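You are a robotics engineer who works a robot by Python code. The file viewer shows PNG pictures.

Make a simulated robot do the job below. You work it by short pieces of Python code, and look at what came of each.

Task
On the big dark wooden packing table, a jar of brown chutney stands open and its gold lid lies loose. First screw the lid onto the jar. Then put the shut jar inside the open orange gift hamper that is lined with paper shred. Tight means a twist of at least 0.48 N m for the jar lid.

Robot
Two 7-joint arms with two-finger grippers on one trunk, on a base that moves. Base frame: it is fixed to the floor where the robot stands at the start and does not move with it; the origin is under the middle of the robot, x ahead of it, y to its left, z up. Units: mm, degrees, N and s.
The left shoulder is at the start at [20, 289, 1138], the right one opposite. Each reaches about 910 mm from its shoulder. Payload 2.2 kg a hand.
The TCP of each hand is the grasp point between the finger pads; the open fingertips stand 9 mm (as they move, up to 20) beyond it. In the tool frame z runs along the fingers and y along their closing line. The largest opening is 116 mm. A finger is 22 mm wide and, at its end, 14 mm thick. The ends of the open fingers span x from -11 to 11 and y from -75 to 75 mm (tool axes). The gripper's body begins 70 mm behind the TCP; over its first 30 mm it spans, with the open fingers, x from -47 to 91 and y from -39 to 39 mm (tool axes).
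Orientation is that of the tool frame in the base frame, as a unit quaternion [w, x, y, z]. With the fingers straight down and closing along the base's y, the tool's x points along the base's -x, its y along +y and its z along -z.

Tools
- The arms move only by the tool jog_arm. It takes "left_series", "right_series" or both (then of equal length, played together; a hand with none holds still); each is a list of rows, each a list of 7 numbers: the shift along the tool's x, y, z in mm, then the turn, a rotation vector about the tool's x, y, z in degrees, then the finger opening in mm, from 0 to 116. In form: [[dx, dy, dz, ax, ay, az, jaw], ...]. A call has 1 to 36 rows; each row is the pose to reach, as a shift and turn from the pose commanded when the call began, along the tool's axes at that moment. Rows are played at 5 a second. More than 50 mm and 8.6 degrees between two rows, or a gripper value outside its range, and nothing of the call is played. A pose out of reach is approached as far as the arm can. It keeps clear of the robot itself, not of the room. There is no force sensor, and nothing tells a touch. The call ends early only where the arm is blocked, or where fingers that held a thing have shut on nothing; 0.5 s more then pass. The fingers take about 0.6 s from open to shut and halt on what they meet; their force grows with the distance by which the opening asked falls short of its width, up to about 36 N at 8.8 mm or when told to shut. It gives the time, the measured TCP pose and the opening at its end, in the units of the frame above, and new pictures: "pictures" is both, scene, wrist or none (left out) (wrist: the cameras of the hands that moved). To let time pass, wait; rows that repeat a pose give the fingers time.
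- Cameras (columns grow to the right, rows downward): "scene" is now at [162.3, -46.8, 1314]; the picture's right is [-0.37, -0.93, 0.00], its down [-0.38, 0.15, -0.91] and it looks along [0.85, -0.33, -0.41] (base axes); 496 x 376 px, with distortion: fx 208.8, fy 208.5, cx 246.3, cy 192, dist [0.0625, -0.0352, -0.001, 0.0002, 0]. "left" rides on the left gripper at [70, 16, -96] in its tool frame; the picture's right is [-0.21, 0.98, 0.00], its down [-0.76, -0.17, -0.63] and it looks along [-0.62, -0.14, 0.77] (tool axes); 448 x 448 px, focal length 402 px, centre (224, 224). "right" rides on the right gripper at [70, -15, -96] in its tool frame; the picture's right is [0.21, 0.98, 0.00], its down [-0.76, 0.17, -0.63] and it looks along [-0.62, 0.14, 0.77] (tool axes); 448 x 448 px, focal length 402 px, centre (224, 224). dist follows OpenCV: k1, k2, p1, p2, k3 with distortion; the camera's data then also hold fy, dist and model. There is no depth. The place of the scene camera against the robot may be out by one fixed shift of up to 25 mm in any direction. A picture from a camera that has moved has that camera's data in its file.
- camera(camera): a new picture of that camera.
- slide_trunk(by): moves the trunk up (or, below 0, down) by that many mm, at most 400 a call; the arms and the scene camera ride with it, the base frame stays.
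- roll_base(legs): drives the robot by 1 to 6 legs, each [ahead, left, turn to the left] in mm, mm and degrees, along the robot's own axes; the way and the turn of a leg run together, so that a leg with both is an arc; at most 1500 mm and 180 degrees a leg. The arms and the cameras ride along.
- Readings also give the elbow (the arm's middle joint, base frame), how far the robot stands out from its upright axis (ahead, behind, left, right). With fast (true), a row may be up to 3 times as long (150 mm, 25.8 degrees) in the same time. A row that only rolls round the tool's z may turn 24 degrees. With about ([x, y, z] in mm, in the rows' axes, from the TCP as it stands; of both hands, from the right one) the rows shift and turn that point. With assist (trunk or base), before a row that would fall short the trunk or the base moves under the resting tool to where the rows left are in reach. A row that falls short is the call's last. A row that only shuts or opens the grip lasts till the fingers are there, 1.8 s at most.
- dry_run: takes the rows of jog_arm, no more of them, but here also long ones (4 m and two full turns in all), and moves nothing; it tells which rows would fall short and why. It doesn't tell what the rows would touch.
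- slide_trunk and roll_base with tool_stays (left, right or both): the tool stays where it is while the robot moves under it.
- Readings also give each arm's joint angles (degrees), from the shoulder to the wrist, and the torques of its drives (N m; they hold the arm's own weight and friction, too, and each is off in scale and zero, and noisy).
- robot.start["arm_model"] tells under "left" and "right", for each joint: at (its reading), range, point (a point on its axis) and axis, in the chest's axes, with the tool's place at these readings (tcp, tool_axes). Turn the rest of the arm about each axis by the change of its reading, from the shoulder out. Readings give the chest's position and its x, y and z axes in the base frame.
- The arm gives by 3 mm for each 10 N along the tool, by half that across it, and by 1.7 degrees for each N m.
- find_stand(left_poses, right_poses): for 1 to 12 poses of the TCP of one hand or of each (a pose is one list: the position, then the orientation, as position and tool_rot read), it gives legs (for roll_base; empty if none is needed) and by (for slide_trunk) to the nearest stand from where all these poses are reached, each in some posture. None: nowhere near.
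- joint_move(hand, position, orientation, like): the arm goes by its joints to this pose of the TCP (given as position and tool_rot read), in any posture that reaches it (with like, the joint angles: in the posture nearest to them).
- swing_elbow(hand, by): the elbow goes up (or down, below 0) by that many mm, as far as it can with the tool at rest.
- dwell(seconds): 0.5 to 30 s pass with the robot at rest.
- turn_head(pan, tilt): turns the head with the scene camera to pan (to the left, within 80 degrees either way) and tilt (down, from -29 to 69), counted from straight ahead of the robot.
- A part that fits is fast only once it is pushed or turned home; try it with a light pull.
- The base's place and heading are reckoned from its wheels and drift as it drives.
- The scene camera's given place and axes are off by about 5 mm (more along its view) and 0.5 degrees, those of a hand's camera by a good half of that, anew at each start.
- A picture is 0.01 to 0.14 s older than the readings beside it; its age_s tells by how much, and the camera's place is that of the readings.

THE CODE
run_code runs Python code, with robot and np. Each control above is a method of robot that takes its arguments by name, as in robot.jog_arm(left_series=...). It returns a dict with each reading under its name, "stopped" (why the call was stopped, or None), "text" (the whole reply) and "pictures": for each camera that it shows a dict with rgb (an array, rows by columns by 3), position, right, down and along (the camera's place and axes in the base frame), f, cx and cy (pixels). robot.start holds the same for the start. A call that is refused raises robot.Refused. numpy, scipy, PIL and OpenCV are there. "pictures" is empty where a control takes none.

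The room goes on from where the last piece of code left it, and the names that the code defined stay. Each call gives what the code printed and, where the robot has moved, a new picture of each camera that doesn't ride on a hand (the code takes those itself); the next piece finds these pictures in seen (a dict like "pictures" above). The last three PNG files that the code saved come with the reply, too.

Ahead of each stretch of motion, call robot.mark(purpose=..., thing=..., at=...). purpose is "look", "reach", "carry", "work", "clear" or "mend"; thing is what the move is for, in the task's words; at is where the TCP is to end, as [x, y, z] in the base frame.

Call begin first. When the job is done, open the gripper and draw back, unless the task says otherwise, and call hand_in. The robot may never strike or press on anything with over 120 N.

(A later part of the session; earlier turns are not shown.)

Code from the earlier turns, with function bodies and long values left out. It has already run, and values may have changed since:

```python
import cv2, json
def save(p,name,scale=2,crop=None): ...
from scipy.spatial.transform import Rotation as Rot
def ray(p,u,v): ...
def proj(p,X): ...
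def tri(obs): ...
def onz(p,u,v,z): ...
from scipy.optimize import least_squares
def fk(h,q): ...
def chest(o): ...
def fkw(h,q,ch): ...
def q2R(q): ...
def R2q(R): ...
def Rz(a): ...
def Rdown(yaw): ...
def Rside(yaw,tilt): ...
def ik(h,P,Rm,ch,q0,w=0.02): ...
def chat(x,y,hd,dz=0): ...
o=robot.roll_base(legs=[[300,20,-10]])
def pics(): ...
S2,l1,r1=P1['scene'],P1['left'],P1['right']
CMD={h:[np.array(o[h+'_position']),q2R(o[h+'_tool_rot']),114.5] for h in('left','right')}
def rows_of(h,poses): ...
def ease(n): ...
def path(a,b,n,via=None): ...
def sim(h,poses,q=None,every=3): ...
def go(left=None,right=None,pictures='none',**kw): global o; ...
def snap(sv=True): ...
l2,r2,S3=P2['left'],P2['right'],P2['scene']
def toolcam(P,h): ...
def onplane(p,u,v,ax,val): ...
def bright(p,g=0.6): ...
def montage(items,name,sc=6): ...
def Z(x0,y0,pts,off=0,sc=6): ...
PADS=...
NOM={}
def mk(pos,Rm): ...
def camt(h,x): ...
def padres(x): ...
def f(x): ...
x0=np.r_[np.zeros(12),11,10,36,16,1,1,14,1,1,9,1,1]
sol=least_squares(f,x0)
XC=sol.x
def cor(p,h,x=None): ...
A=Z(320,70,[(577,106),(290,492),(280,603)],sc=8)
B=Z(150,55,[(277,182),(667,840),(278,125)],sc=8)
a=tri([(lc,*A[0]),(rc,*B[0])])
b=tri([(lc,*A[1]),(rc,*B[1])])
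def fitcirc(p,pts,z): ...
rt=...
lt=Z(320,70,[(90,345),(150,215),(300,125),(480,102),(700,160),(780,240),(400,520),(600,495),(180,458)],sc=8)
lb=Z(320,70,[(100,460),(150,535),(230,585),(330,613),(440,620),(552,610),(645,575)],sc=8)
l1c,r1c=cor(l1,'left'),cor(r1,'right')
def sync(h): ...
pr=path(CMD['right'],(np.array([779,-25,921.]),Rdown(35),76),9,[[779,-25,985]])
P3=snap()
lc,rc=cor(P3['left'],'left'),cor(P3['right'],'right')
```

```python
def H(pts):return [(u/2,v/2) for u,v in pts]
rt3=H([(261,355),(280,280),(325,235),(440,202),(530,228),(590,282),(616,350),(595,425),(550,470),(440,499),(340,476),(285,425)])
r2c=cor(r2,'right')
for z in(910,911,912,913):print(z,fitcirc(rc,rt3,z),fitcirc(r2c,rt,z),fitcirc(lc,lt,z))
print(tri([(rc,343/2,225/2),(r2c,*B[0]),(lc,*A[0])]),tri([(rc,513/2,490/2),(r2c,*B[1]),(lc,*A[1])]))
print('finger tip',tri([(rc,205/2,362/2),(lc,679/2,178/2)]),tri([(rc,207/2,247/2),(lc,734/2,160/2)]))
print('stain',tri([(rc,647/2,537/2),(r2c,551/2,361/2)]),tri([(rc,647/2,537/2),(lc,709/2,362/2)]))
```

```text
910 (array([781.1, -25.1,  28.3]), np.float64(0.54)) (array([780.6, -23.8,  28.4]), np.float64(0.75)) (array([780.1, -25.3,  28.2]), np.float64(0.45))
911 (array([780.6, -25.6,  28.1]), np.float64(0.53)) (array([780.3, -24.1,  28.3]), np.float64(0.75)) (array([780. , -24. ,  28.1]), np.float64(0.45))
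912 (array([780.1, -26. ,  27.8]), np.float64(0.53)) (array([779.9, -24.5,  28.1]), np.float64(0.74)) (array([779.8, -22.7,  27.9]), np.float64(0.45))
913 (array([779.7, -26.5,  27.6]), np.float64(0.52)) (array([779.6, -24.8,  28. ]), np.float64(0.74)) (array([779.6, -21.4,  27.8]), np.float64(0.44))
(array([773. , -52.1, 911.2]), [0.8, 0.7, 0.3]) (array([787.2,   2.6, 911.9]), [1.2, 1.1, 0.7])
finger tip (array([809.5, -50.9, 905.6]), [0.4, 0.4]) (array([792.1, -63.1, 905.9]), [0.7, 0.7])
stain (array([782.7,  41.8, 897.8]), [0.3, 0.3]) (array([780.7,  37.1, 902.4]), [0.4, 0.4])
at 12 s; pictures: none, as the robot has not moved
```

```python
Pg=CMD['right'][0]+[0.5,-0.5,-1.5]
go(right=[(Pg,Rdown(35),64),(Pg,Rdown(35),54),(Pg,Rdown(35),40)]);P4=snap()
lc,rc=cor(P4['left'],'left'),cor(P4['right'],'right');print(lc['T'],rc['T'])
save(P4['scene'],'scene.png',8,(170,110,290,220))
```

```text
stopped None t 13.2 chest [302.5, -4.4, 1137.5]
left [796.2, 149.8, 1008.5] err [ 1.2 -0.2 -1.5] rot err [-0.32, 0.05, -0.19] grip 94.4 
  q [112.2, 77.3, 49.6, 130.0, 56.8, -6.1, 23.9] tq [13.99, -5.9, 11.66, 1.0, 0.22, -1.32, -0.02] elbow [530.3, 598.9, 1160.9]
right [781.5, -25.2, 921.2] err [2.  0.3 1.7] rot err [0.01, 0.36, -0.2] grip 53.8 
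  q [109.3, -4.2, 64.0, 80.2, 115.7, 68.0, -150.0] tq [19.79, 2.3, 8.12, -2.95, -0.01, -0.03, 0.01] elbow [616.5, -304.6, 1245.1]
[ 794.4  147.7 1008.5] [780.  -24.  919.4]
at 13 s; pictures: scene, l.png, r.png, scene.png
```

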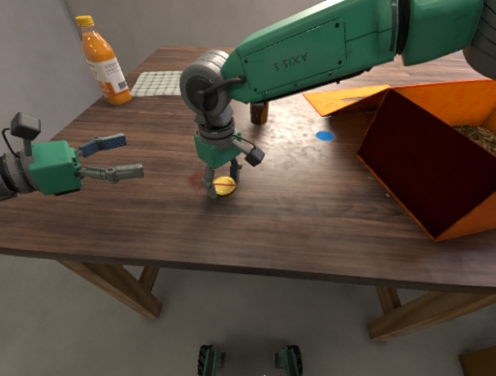

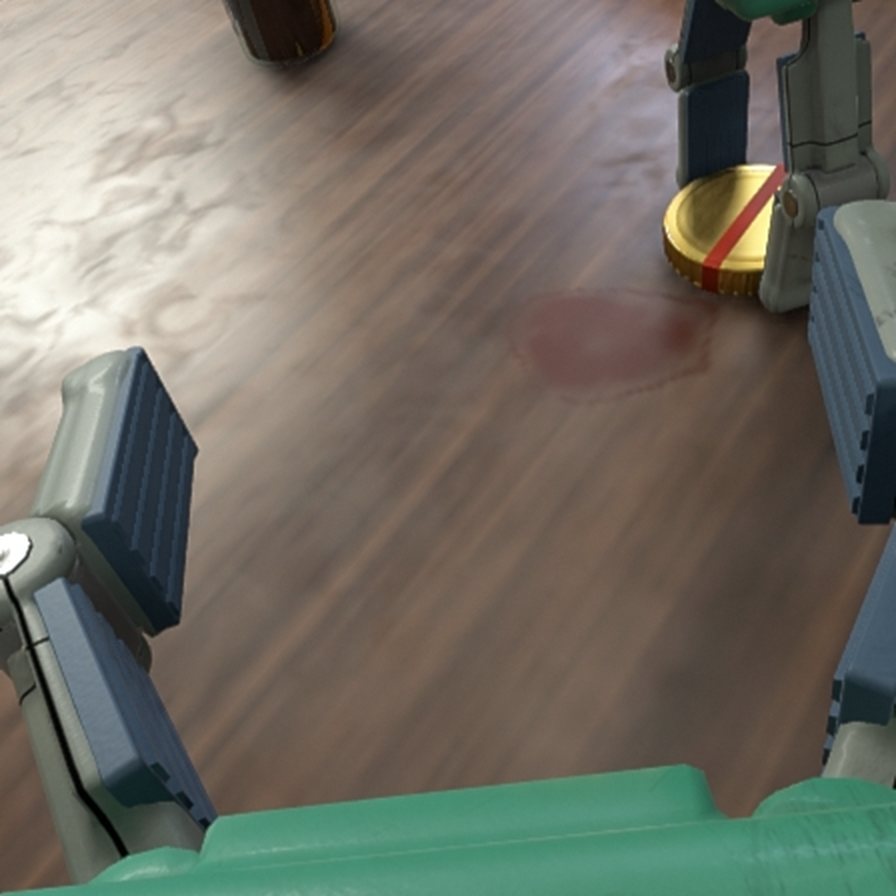

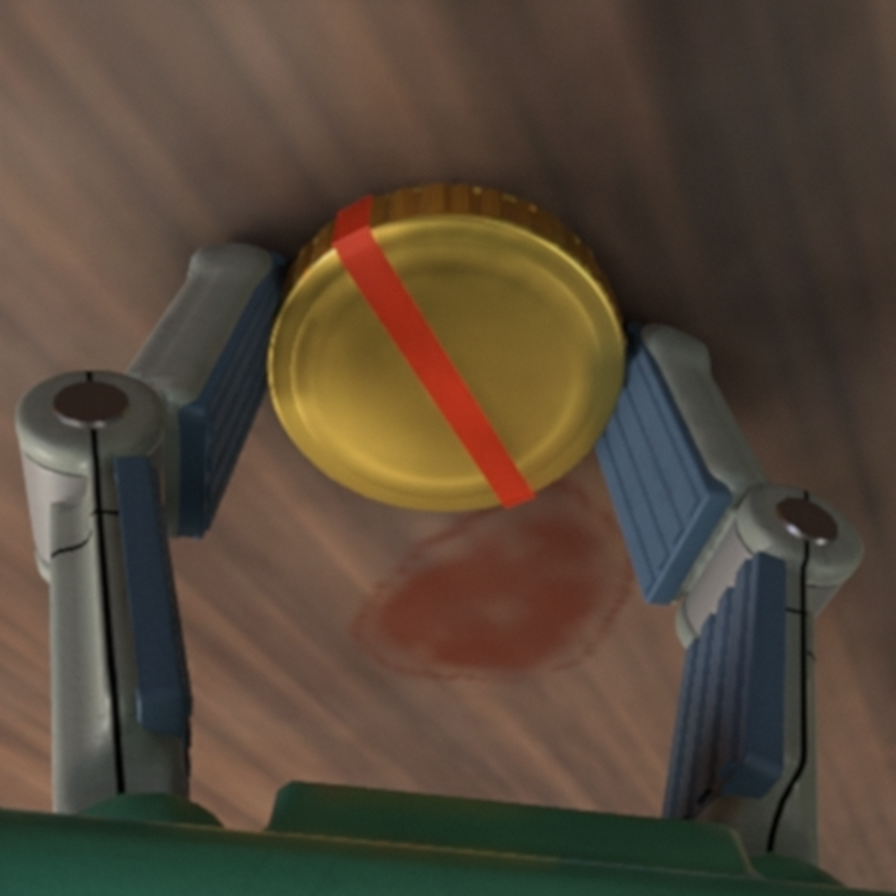

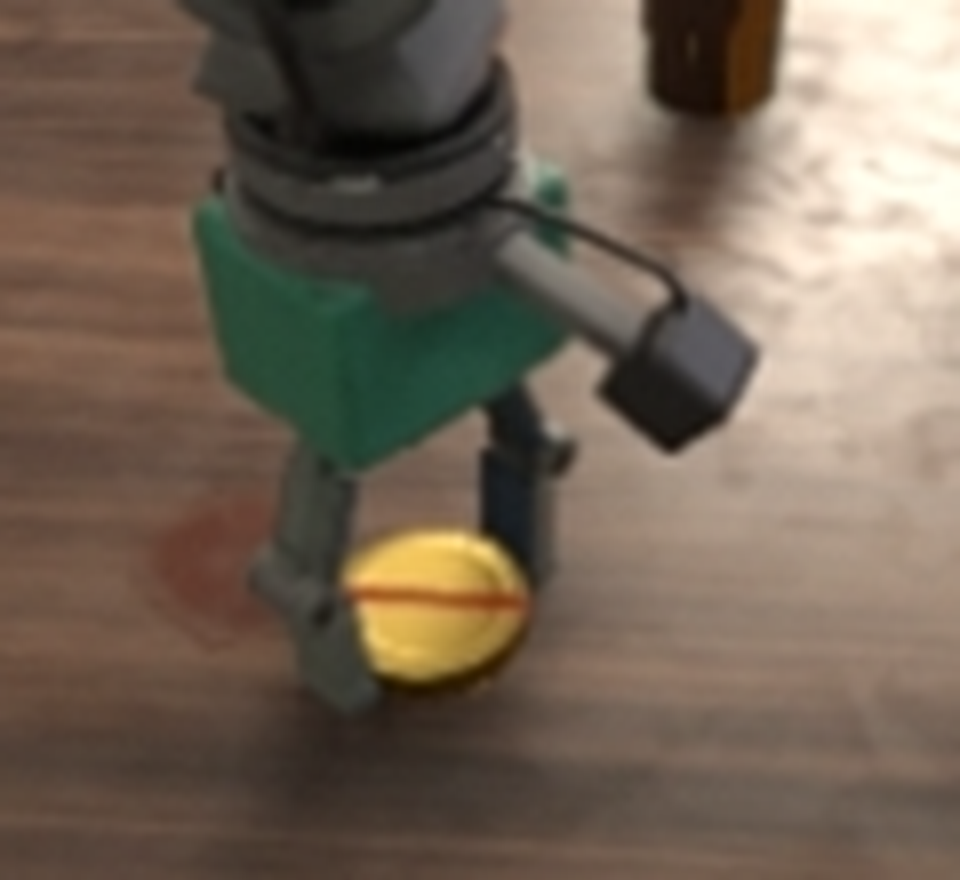

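```python
n=16
pr=path(CMD['right'],(np.array([735,-175,1035.]),Rdown(45),40),11,[[778,-30,1010]]);pr+= [pr[-1]]*(n-11)
LB=(np.array([990,-110,980.]),Rside(-40,14),90)
pl=path(CMD['left'],LB,n,[[830,140,1010],[880,10,1005]])
print([round(np.linalg.norm((a[0]-b[0])[:2])) for a,b in zip(pl,pr)])
sim('left',pl+[(np.array([1058,-167,937.]),Rside(-40,14),90)],every=4)
d=robot.dry_run(left_series=rows_of('left',pl+[(np.array([1058,-167,937.]),Rside(-40,14),90)]),right_series=rows_of('right',pr+[pr[-1]]))['text'];print(d)
if d.startswith('every row'):
    robot.mark(purpose="reach",thing="jar of brown chutney",at=[1056,-166,937])
    go(pl,pr);P5=snap()
    lc,rc=cor(P5['left'],'left'),cor(P5['right'],'right');print(lc['T'],rc['T'])
```

```text
[176, 176, 177, 180, 185, 191, 200, 211, 222, 232, 241, 239, 242, 248, 256, 263]
0 [ 798.7  148.6 1010. ] [106.7  75.9  55.9 128.4  60.2  -4.2  21.4] 0.0 [ 534.4  602.7 1150. ]
4 [ 827.3  118.6 1008.6] [ 65.3  70.7 103.  127.1  39.3  12.2  39.2] 0.0 [ 556.5  584.8 1078.2]
8 [ 879.7   37.  1002. ] [ 59.   51.5 112.3 119.2  24.5  30.2  49.3] 0.0 [ 625.4  504.6 1017.2]
12 [948.6 -61.1 989.1] [ 60.7  30.6 112.7 100.8  15.9  38.5  51.4] 0.0 [678.  386.9 986.3]
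16 [1058. -167.  937.] [ 65.9   5.8 110.   56.7  13.2  22.1  49.4] 0.0 [696.  228.3 997.9]
every row is in reach
stopped stopped in row 15 (left hand): the arm was blocked; the commanded pose is now the measured one t 16.6 chest [301.8, -6.5, 1137.4]
left [945.8, -53.1, 987.1] err [-44.2  56.9   7.1] rot err [-0.38, -0.02, -3.81] grip 88.2 
  q [54.1, 30.9, 121.0, 104.6, 18.6, 40.4, 43.1] tq [23.87, -3.08, 12.01, 6.31, -0.79, -0.98, 0.05] elbow [667.6, 386.4, 957.0]
right [733.7, -172.1, 1036.0] err [-1.3  2.9  1. ] rot err [0.02, 0.26, -0.33] grip 53.8 
  q [122.5, 20.6, 67.2, 101.4, 118.6, 75.5, -163.9] tq [17.7, 0.07, 8.57, -3.65, -0.02, -0.03, -0.03] elbow [545.1, -448.2, 1317.2]
t: 16.6
left_position: [945.8, -53.1, 987.1]
left_tool_rot: [0.232, 0.73, -0.292, 0.572]
left_grip_width: 88.2
left_joint angles: [54.1, 30.9, 121.0, 104.6, 18.6, 40.4, 43.1]
left_joint torques: [23.87, -3.08, 12.01, 6.31, -0.79, -0.98, 0.05]
left_elbow: [667.6, 386.4, 957.0]
right_position: [733.7, -172.1, 1036.0]
right_tool_rot: [-0.002, -0.38, 0.925, 0.001]
right_grip_width: 53.8
right_joint angles: [122.5, 20.6, 67.2, 101.4, 118.6, 75.5, -163.9]
right_joint torques: [17.7, 0.07, 8.57, -3.65, -0.02, -0.03, -0.03]
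right_elbow: [545.1, -448.2, 1317.2]
left joints allow a turn about the tool's z of: [340.0, -160.0]
right joints allow a turn about the tool's z of: [360.0, -10.0]
trunk travel left (down, up): [-281.0, 209.0]
robot x, y, heading: [295.2, -5.8, -10.1]
stands out: [694.0, 307.0, 532.0, 460.0]
chest position: [301.8, -6.5, 1137.4]
chest axes: [[0.9845, -0.1752, -0.0034], [0.1752, 0.9845, -0.0008], [0.0035, 0.0002, 1.0]]
head pan, tilt: [0.0, 48.0]
stopped in row 15 (left hand): the arm was blocked; the commanded pose is now the measured one
[944.9 -53.8 987.7] [ 733.7 -173.8 1036.1]
at 17 s; pictures: scene, scene.png, l.png, r.png
```

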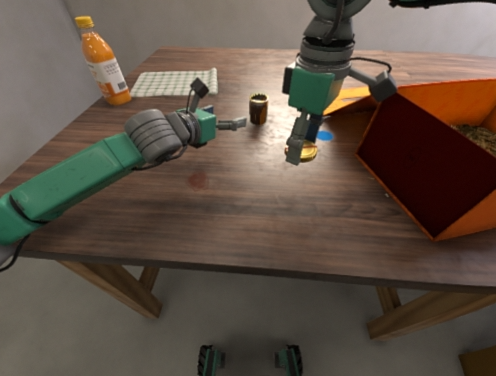

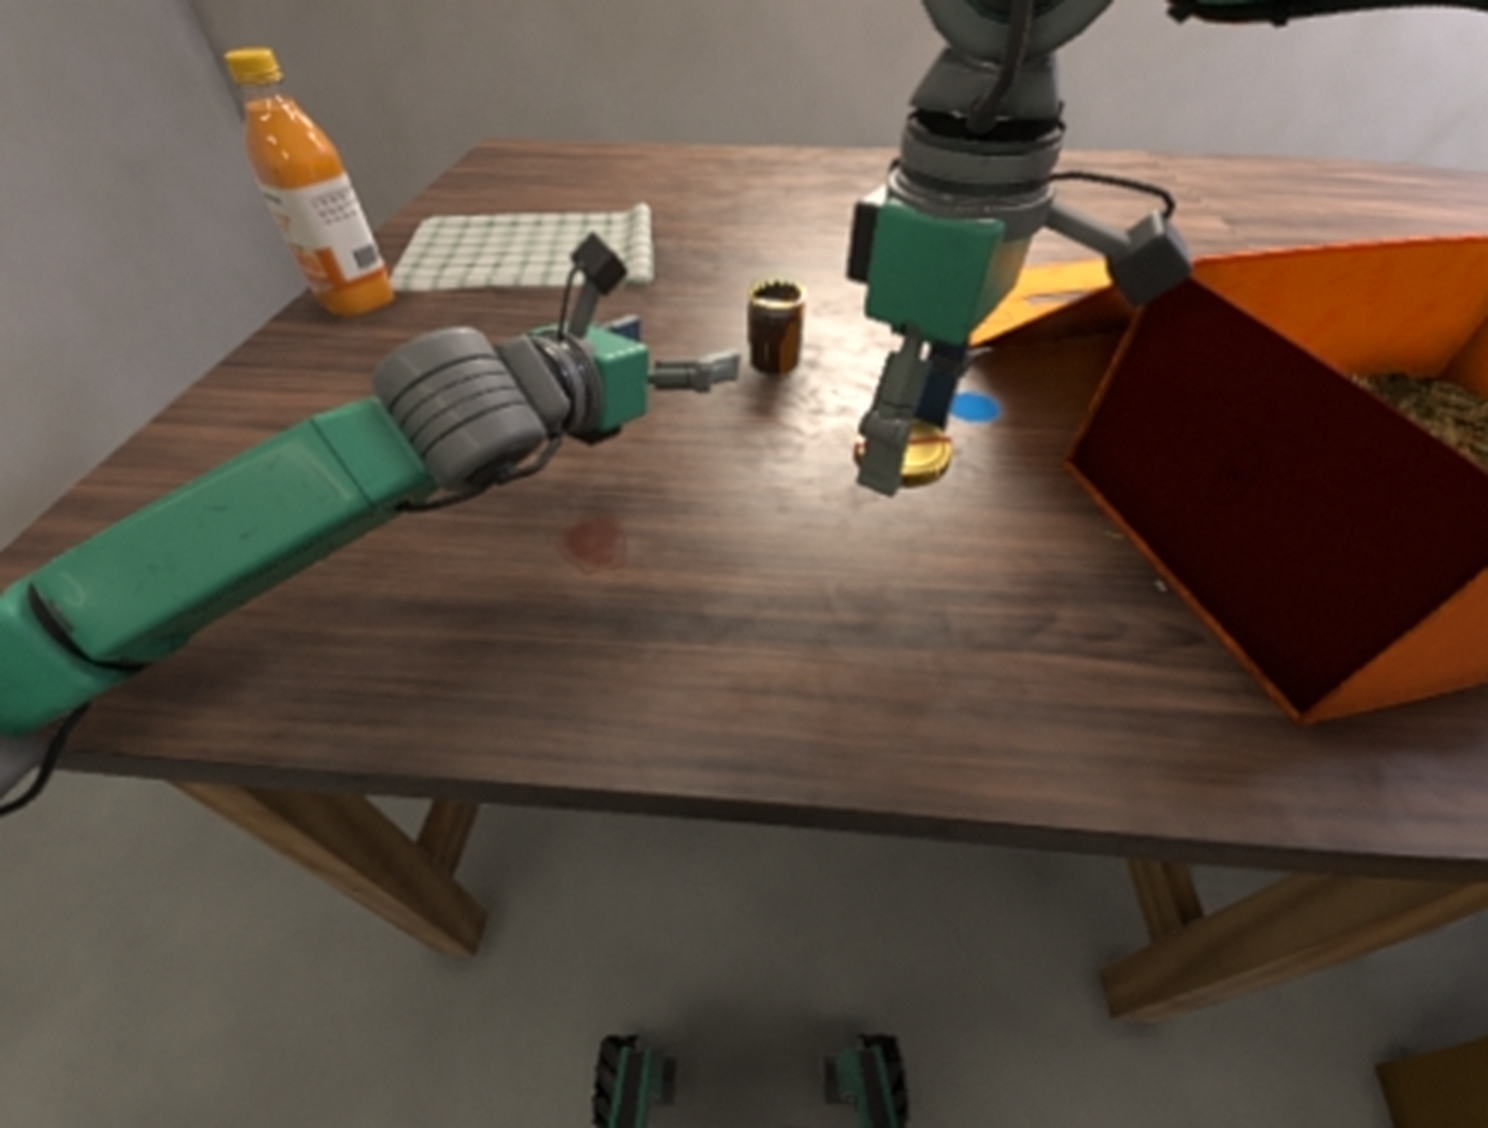

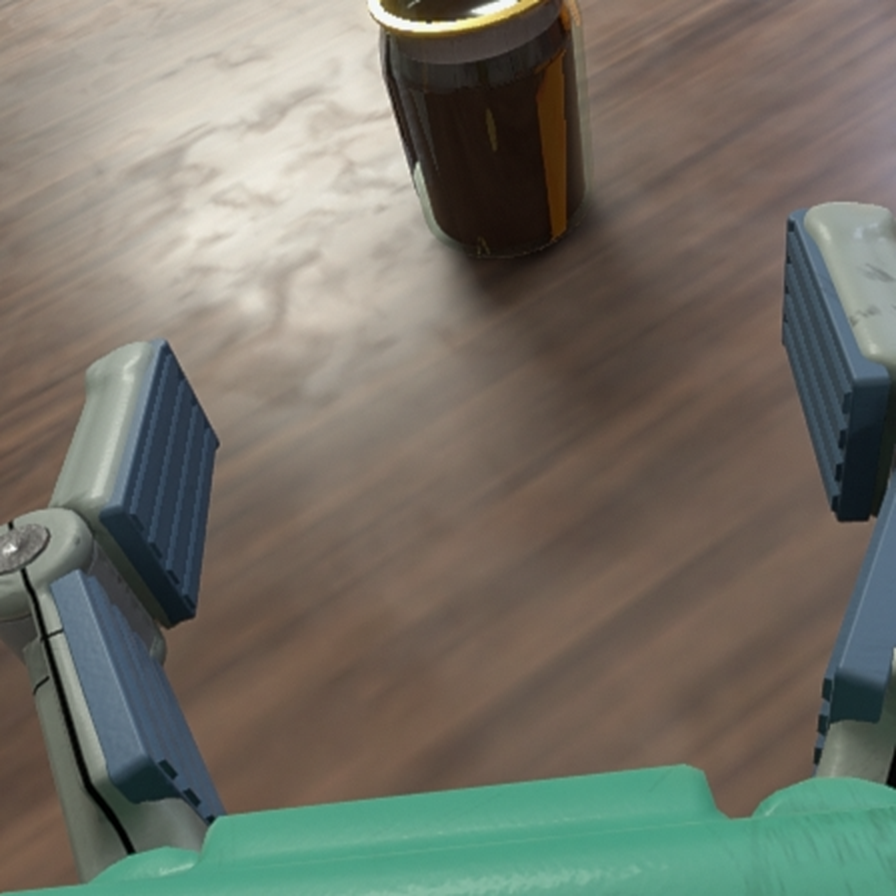

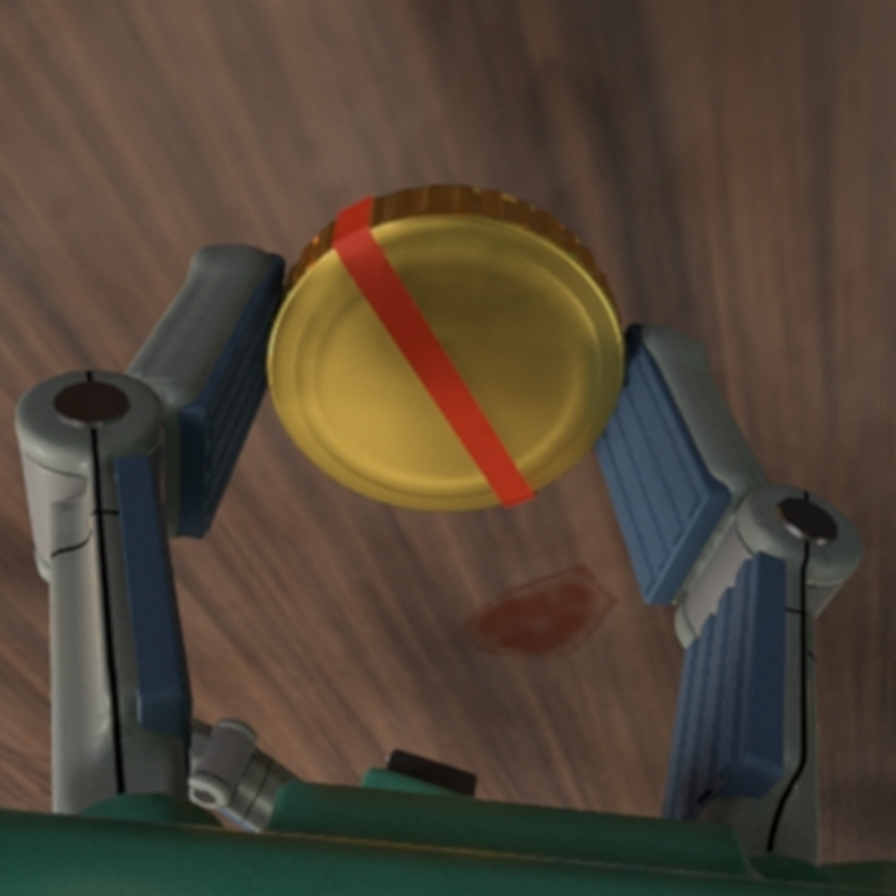

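```python
robot.mark(purpose="mend",thing="left elbow, clear of the packing table",at=[945,-53,987])
o=robot.swing_elbow(hand='left',by=220)
print(o['text'])
P6=snap();lc,rc=cor(P6['left'],'left'),cor(P6['right'],'right');print(lc['T'],rc['T'])
CMD['left']=[(lc['T']+np.array(o['left_position']))/2,Rot.from_matrix([lc['Rt'],q2R(o['left_tool_rot'])]).mean().as_matrix(),90]
pl=path(CMD['left'],(np.array([1056,-166,937.]),Rside(-42,14),90),10)
q=sim('left',pl)
pl=path(pl[-1],(np.array([790,-110,937.]),Rside(-55,14),90),14)
sim('left',pl,q)
save(bright(lc),'l.png',7,(170,0,310,140))
```

```text
t: 18.6
left_position: [944.5, -54.8, 988.1]
left_tool_rot: [0.233, 0.73, -0.293, 0.572]
left_grip_width: 88.2
left_joint angles: [99.8, 31.8, 61.4, 104.9, -8.7, 36.0, 113.7]
left_joint torques: [26.07, -1.27, 12.64, -2.21, -0.75, 0.48, -0.02]
left_elbow: [711.7, 383.7, 1179.1]
right_position: [734.4, -174.0, 1035.8]
right_tool_rot: [-0.002, -0.38, 0.925, 0.001]
right_grip_width: 53.8
right_joint angles: [122.7, 20.6, 66.9, 101.6, 118.7, 75.2, -163.9]
right_joint torques: [17.68, -0.36, 8.34, -3.13, -0.07, -0.12, 0.04]
right_elbow: [545.3, -447.9, 1317.5]
trunk travel left (down, up): [-281.0, 209.0]
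robot x, y, heading: [295.2, -5.9, -10.1]
stands out: [693.0, 306.0, 535.0, 460.0]
chest position: [303.1, -7.0, 1138.9]
chest axes: [[0.9846, -0.175, -0.0047], [0.175, 0.9846, -0.0005], [0.0047, -0.0004, 1.0]]
head pan, tilt: [0.0, 48.0]
[943.3 -54.3 988. ] [ 734.8 -174.9 1035.8]
0 [950.7 -61.3 985. ] [ 98.4  29.2  61.7 100.3  -8.6  34.2 114.3] 0.0 [ 713.6  372.4 1172.7]
3 [985.8 -96.2 969. ] [ 95.   22.3  63.   88.5  -8.8  30.7 115.4] 0.0 [ 723.8  328.2 1155.4]
6 [1027.5 -137.7  950. ] [ 90.6  13.3  64.4  71.9  -9.5  24.7 116.7] 0.0 [ 727.5  270.7 1129.7]
9 [1056. -166.  937.] [ 86.9   6.1  65.8  57.6 -10.8  18.8 117.5] 0.0 [ 722.4  225.1 1107.1]
0 [1045.3 -163.8  937. ] [ 87.5   7.6  65.6  61.4 -10.8  20.5 117.3] 0.0 [ 724.   234.6 1110.7]
3 [ 992.8 -152.7  937. ] [ 89.6  13.7  64.8  77.1 -11.4  27.6 116.3] 0.0 [ 727.3  273.1 1123.3]
6 [ 923. -138.  937.] [ 91.1  19.6  63.8  93.6 -12.7  35.1 114.8] 0.0 [ 726.2  310.8 1132.5]
9 [ 853.2 -123.3  937. ] [ 91.9  23.8  62.6 107.5 -14.3  41.7 113.1] 0.0 [ 722.7  338.  1136.2]
12 [ 800.7 -112.2  937. ] [ 92.   26.1  61.5 116.7 -15.7  46.5 111.6] 0.0 [ 720.   352.5 1135.8]
13 [ 790. -110.  937.] [ 91.9  26.5  61.2 118.5 -16.   47.5 111.3] 0.0 [ 719.5  354.8 1135.4]
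at 19 s; pictures: scene, scene.png, r.png, l.png
```

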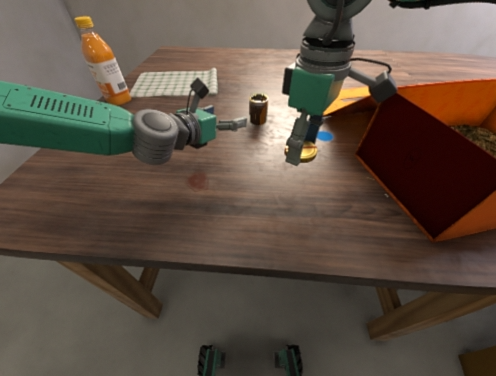

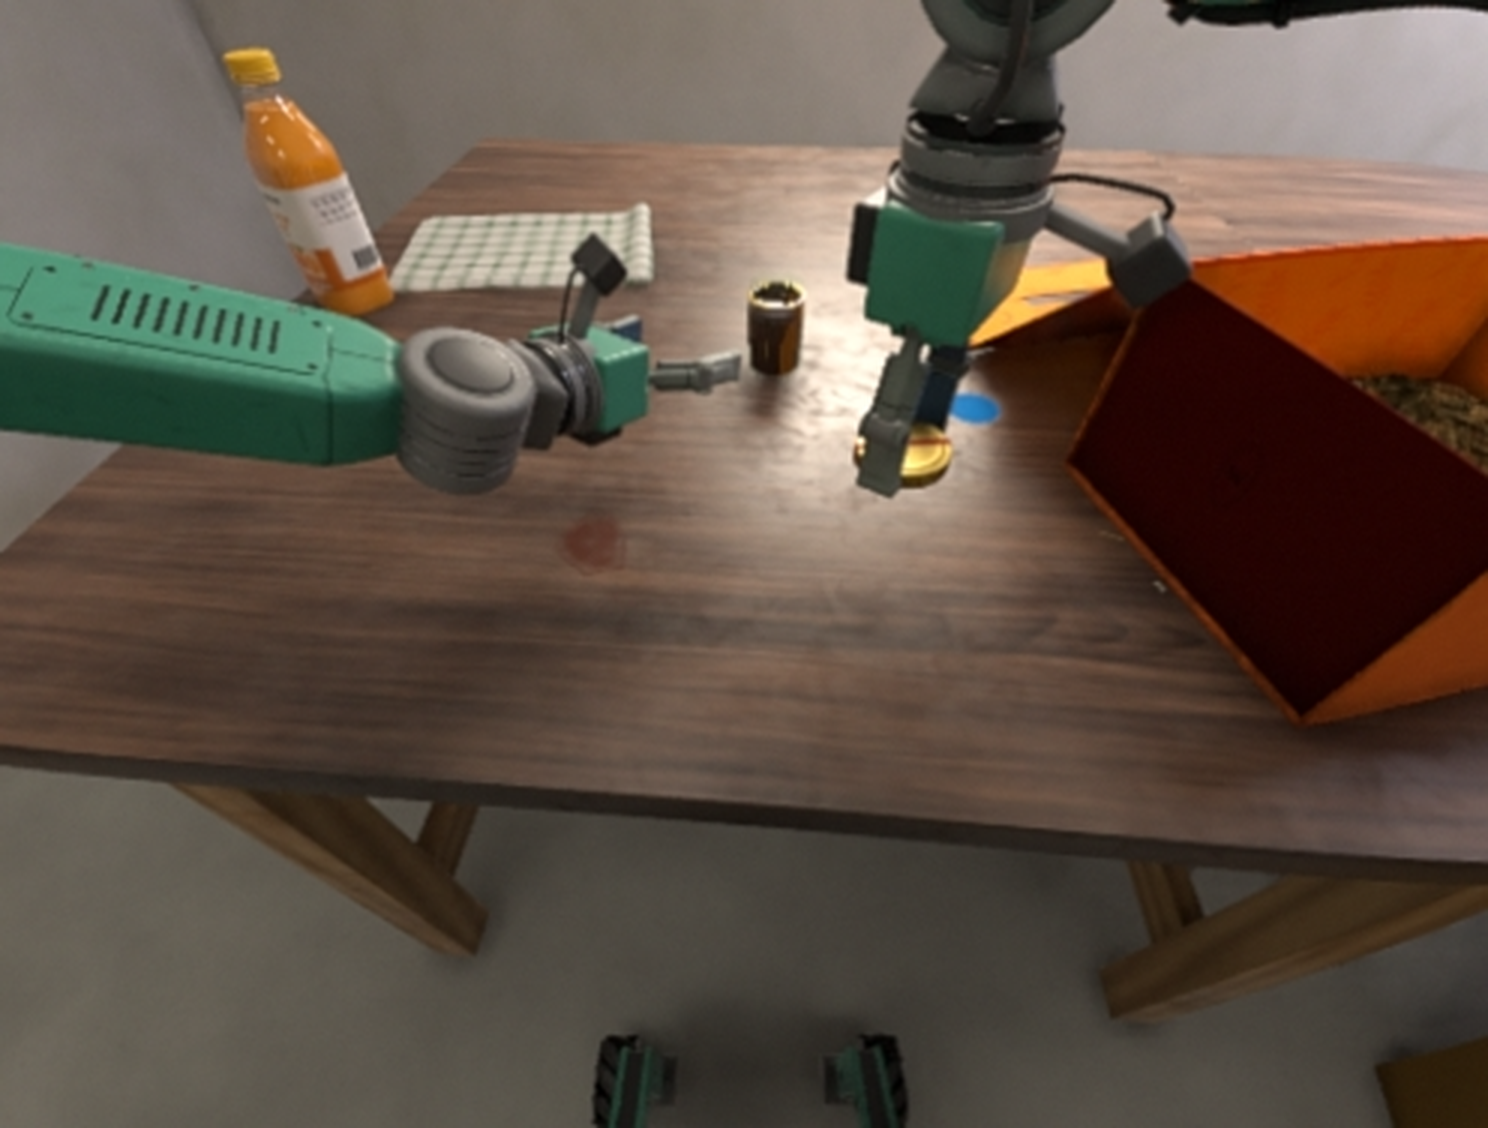

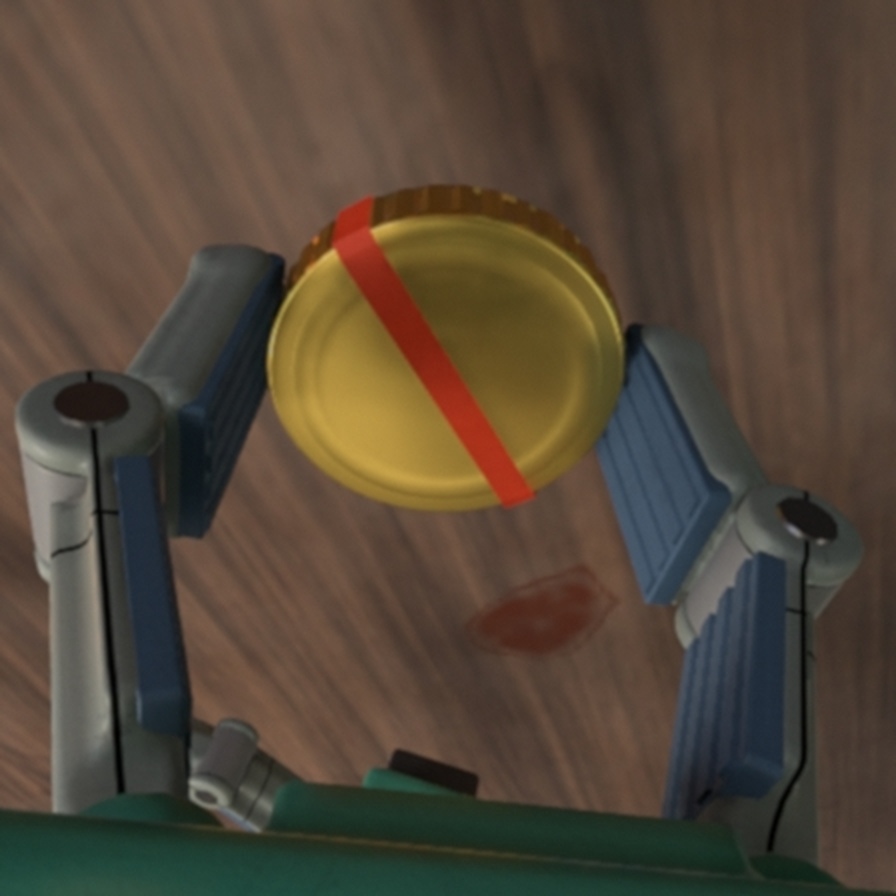

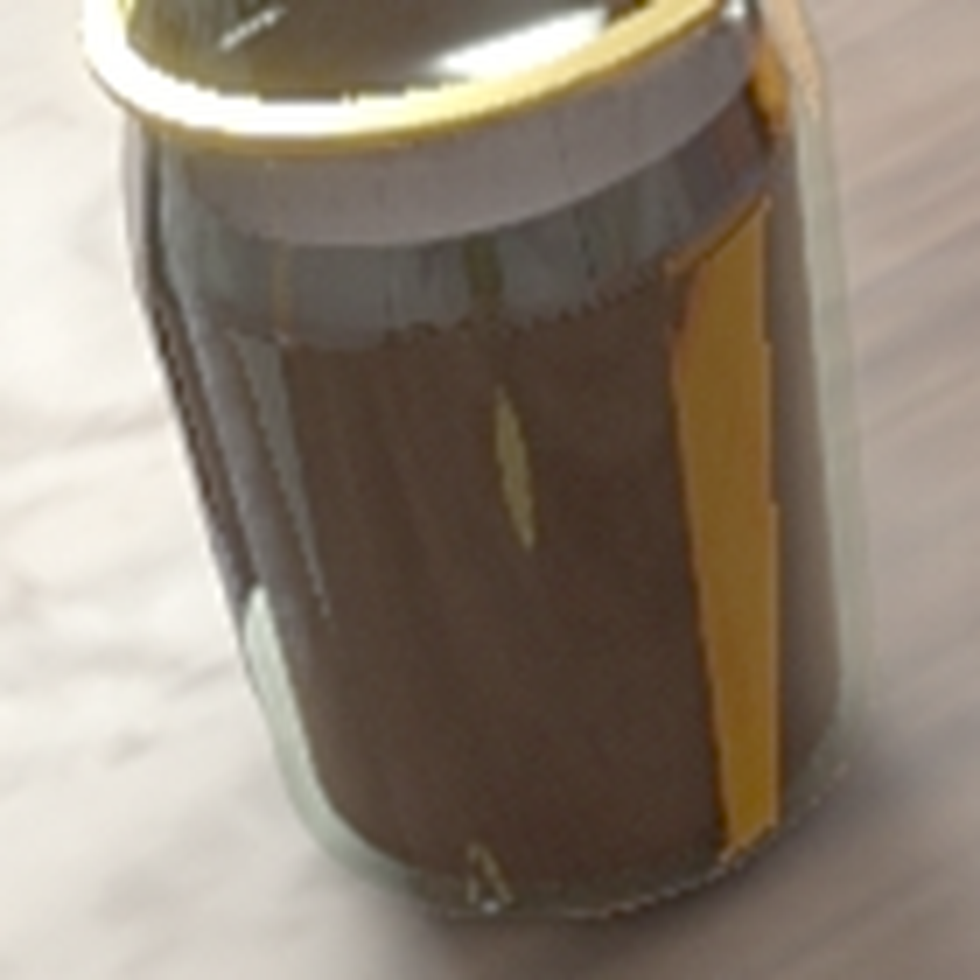

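```python
base=Z(170,0,[(330,850),(420,905),(540,918),(660,900),(770,848),(850,760)],sc=7)
for z in(900,902,904):print(z,fitcirc(lc,base,z))
rim=Z(170,0,[(82,40),(130,105),(280,148),(450,128),(600,75),(715,5)],sc=7)
for z in(972,975,978,981):print(z,fitcirc(lc,rim,z),onz(l1c,511.5/2,415.5/2,z),onz(r1c,646.5/2,584.5/2,z))
sides=Z(170,0,[(140,300),(250,680),(850,200),(880,640)],sc=7)
az=[np.degrees(np.arctan2(*ray(lc,*q)[1][[1,0]])) for q in sides];print(az,lc['position'])
```

```text
900 (array([1052.6, -168.3,   28.4]), np.float64(0.28))
902 (array([1050.7, -166.5,   28.1]), np.float64(0.28))
904 (array([1048.7, -164.7,   27.8]), np.float64(0.28))
972 (array([1057.9, -172.2,   29. ]), np.float64(0.44)) [1054.2 -170.2  972. ] [1059.8 -167.1  972. ]
975 (array([1052.8, -167.5,   28.1]), np.float64(0.43)) [1051.9 -169.6  975. ] [1056.4 -168.4  975. ]
978 (array([1047.7, -162.8,   27.3]), np.float64(0.42)) [1049.7 -168.9  978. ] [1052.9 -169.7  978. ]
981 (array([1042.7, -158.1,   26.5]), np.float64(0.4)) [1047.4 -168.3  981. ] [1049.5 -170.9  981. ]
[np.float64(-35.46758780619205), np.float64(-35.43678154930755), np.float64(-50.26824437337761), np.float64(-50.16915343186413)] [ 880.8   -8.7 1076.8]
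at 19 s; pictures: none, as the robot has not moved
```

```python
J=np.array([1052.7,-168.1]);yw=-42
G=np.r_[J-2*np.array([np.cos(np.radians(yw)),np.sin(np.radians(yw))]),936]
pl=path(CMD['left'],(G,Rside(yw,15),90),11,[[1000,-121,940]])
robot.mark(purpose="reach",thing="jar of brown chutney",at=G.tolist())
go(pl);P7=snap();lc,rc=cor(P7['left'],'left'),cor(P7['right'],'right');print(lc['T'],rc['T'])
```

```text
stopped None t 21.9 chest [303.2, -9.1, 1137.7]
left [1053.6, -163.6, 936.2] err [2.4 3.2 0.2] rot err [0.09, 0.12, -0.22] grip 88.2 
  q [88.9, 8.6, 64.9, 63.7, -7.6, 21.4, 115.1] tq [30.89, -0.03, 11.31, -3.94, -0.57, 0.48, 0.08] elbow [733.6, 235.5, 1119.2]
right [734.9, -173.9, 1035.8] err [-0.1  1.1  0.8] rot err [0.02, 0.26, -0.33] grip 53.8 
  q [122.7, 20.6, 66.9, 101.7, 118.7, 75.2, -163.8] tq [17.99, -0.21, 8.53, -3.4, 0.01, -0.03, 0.0] elbow [545.3, -447.9, 1317.5]
[1051.  -164.4  935.5] [ 734.4 -175.3 1036.3]
at 22 s; pictures: scene, scene.png, l.png, r.png
```

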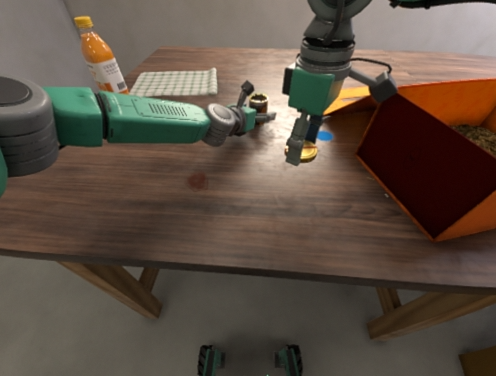

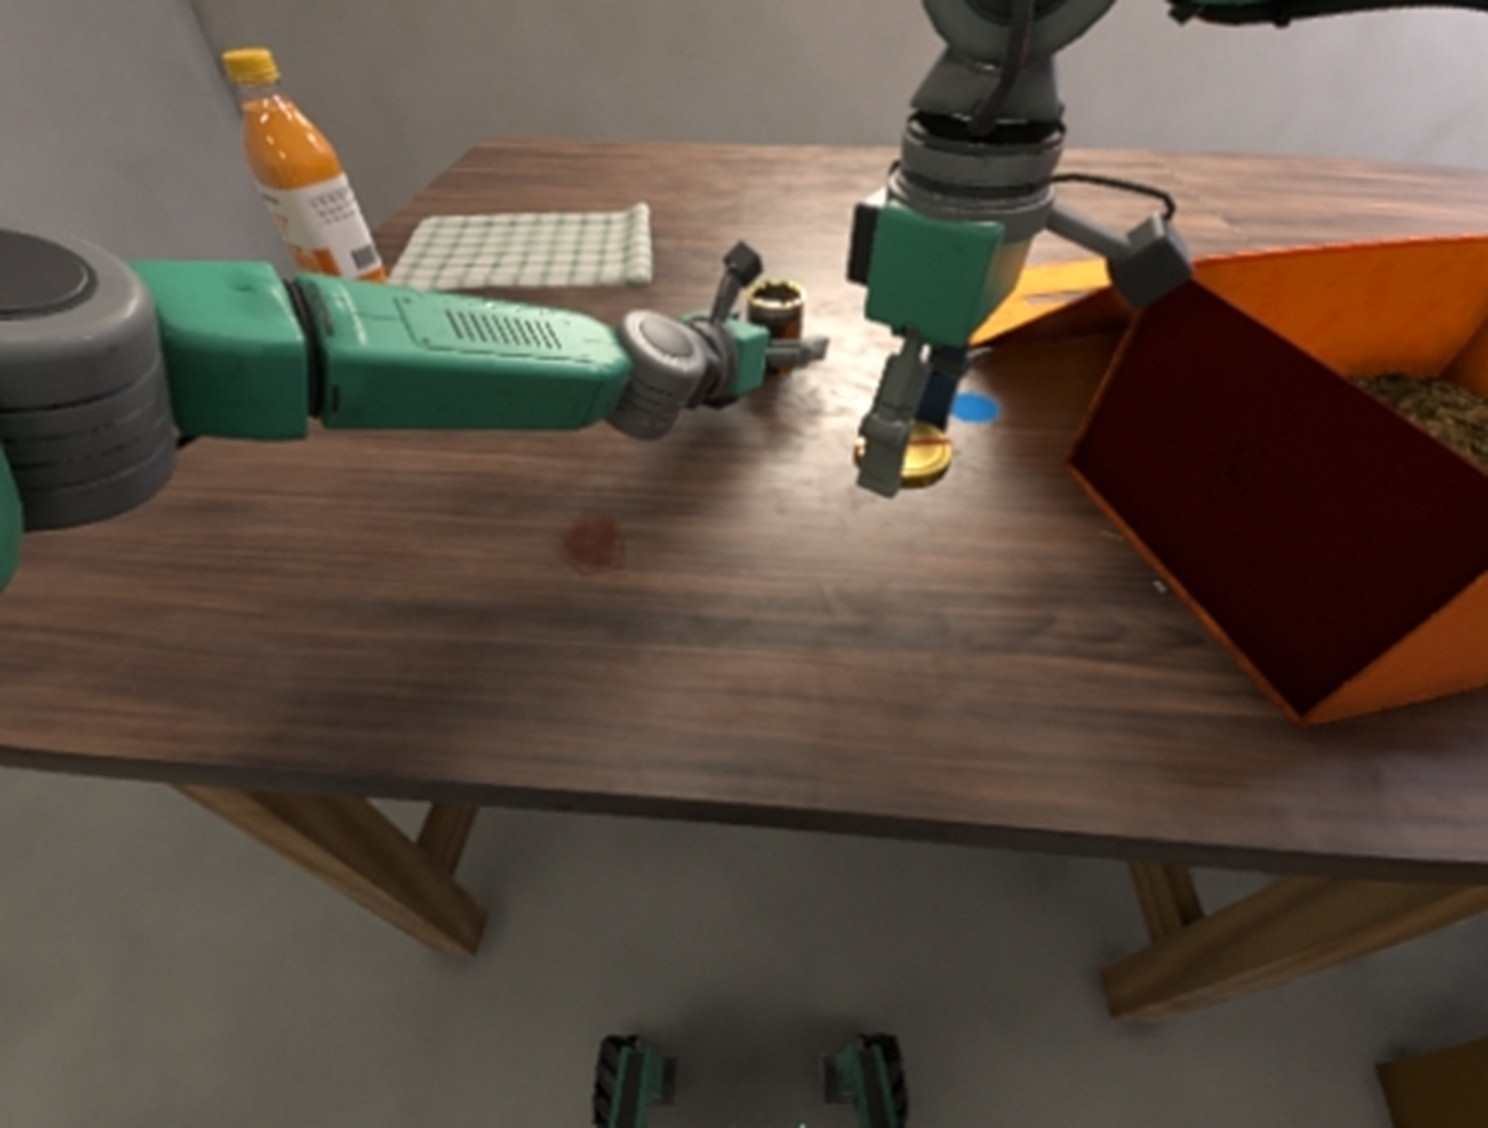

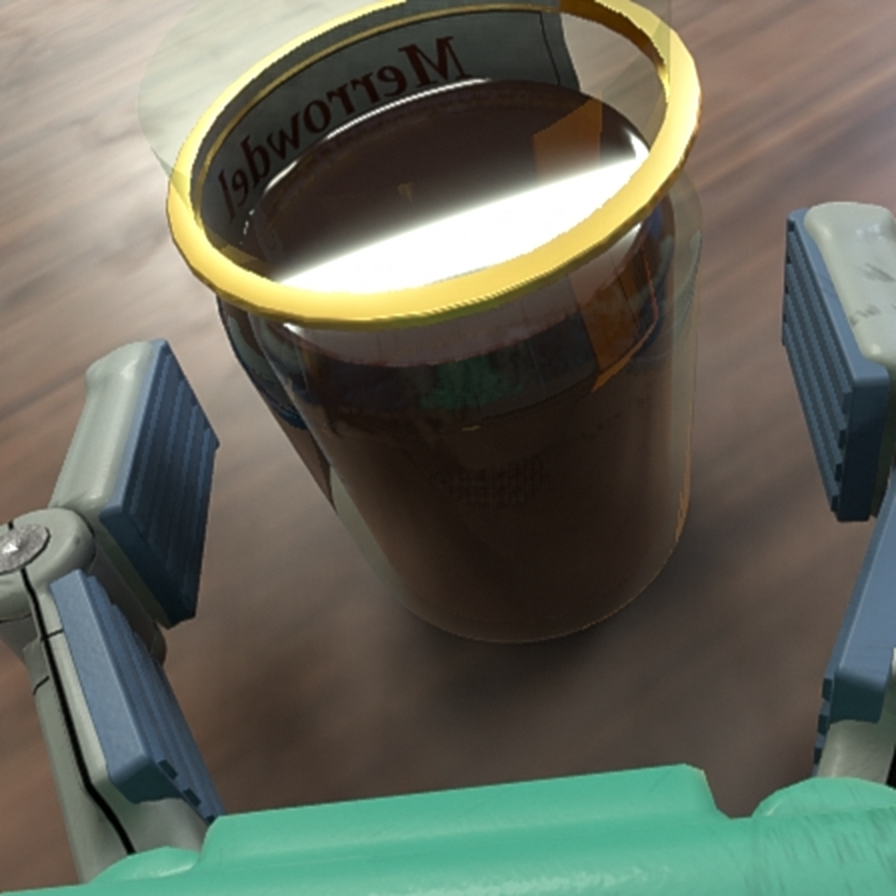

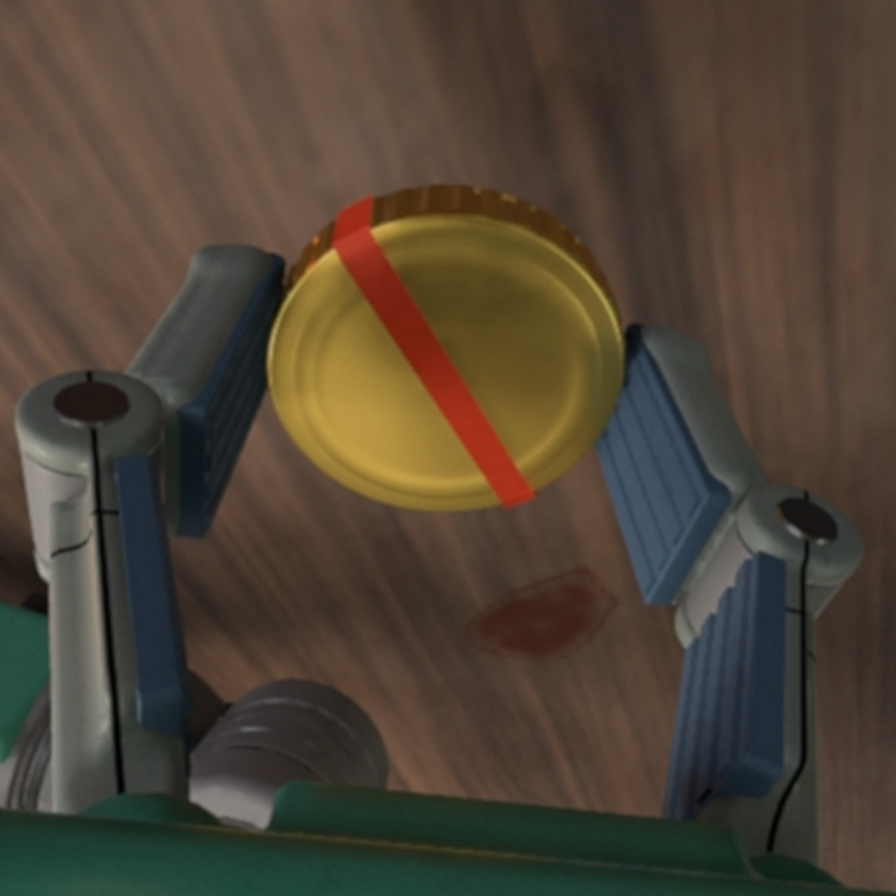

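```python
ring=H([(167,208),(185,148),(240,80),(320,28),(655,15),(690,55),(702,105),(685,165),(640,222),(570,272),(480,310),(370,330),(280,322),(215,292),(180,252)])
l6=cor(P6['left'],'left')
for z in(973,974,975,976,977):print(z,fitcirc(lc,ring,z),fitcirc(l6,rim,z))
base7=H([(420,618),(470,638),(520,642),(570,633),(620,608),(665,565)])
for z in(900,902,904):print(z,fitcirc(lc,base7,z))
neck=H([(138,100),(150,58),(185,10),(148,145)])
for z in(980,982,984,986,988):print(z,[np.linalg.norm(onz(lc,*q,z)[:2]-fitcirc(lc,ring,975)[0][:2]).round(1) for q in neck])
ims=[robot.camera(camera='left')['pictures']['left']['rgb'] for i in range(4)]
a=np.mean(ims,0)
q=dict(lc);q['rgb']=np.clip(a+2*(a-cv2.GaussianBlur(a,(0,0),6)),0,255);save(q,'l.png',4,(50,0,370,230))
```

```text
973 (array([1057.4, -171.8,   31.2]), np.float64(0.34)) (array([1056.2, -170.6,   28.7]), np.float64(0.44))
974 (array([1056.1, -170.9,   30.6]), np.float64(0.34)) (array([1054.5, -169.1,   28.4]), np.float64(0.43))
975 (array([1054.7, -169.9,   30. ]), np.float64(0.33)) (array([1052.8, -167.5,   28.1]), np.float64(0.43))
976 (array([1053.4, -169. ,   29.5]), np.float64(0.33)) (array([1051.1, -165.9,   27.9]), np.float64(0.42))
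977 (array([1052.1, -168.1,   28.9]), np.float64(0.32)) (array([1049.4, -164.4,   27.6]), np.float64(0.42))
900 (array([1054.9, -169.9,   31. ]), np.float64(0.08))
902 (array([1053.9, -169.1,   30.5]), np.float64(0.08))
904 (array([1052.8, -168.3,   30. ]), np.float64(0.08))
980 [np.float64(34.8), np.float64(38.9), np.float64(43.1), np.float64(30.1)]
982 [np.float64(32.0), np.float64(35.1), np.float64(38.4), np.float64(28.5)]
984 [np.float64(29.5), np.float64(31.6), np.float64(33.9), np.float64(27.4)]
986 [np.float64(27.6), np.float64(28.5), np.float64(29.7), np.float64(26.9)]
988 [np.float64(26.2), np.float64(25.9), np.float64(25.7), np.float64(27.0)]
at 22 s; pictures: l.png
```

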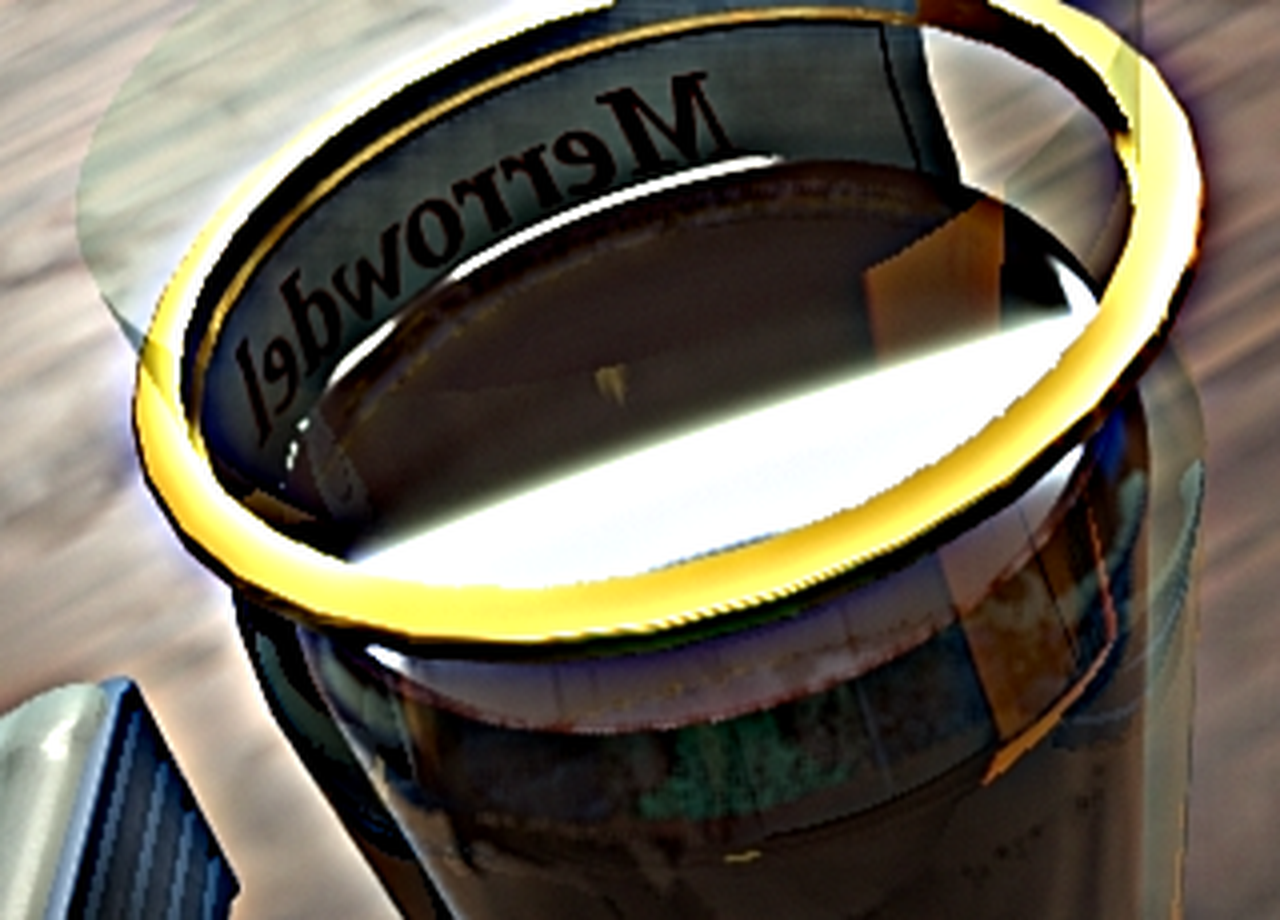

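```python
G=CMD['left'][0]+[-0.3,-2.4,0];Rl=CMD['left'][1]
go([(G,Rl,76),(G,Rl,64),(G,Rl,56),(G,Rl,40)]);P8=snap(False);lc=cor(P8['left'],'left');print(lc['T']);save(lc,'l.png')
```

```text
stopped None t 23.5 chest [303.1, -8.9, 1137.7]
left [1051.9, -167.8, 934.6] err [ 1.   1.4 -1.4] rot err [0.17, 0.26, -0.06] grip 55.1 
  q [89.1, 8.2, 64.6, 63.3, -6.9, 21.4, 115.0] tq [32.35, -1.58, 11.41, -4.07, -0.49, 0.68, 0.04] elbow [730.6, 233.6, 1122.1]
right [734.8, -173.8, 1035.8] err [-0.2  1.2  0.8] rot err [0.02, 0.26, -0.33] grip 53.8 
  q [122.7, 20.6, 66.9, 101.7, 118.7, 75.2, -163.8] tq [18.02, -0.1, 8.62, -3.48, 0.0, -0.05, 0.0] elbow [545.3, -447.9, 1317.5]
[1050.5 -166.7  934.3]
at 24 s; pictures: scene, l.png
```

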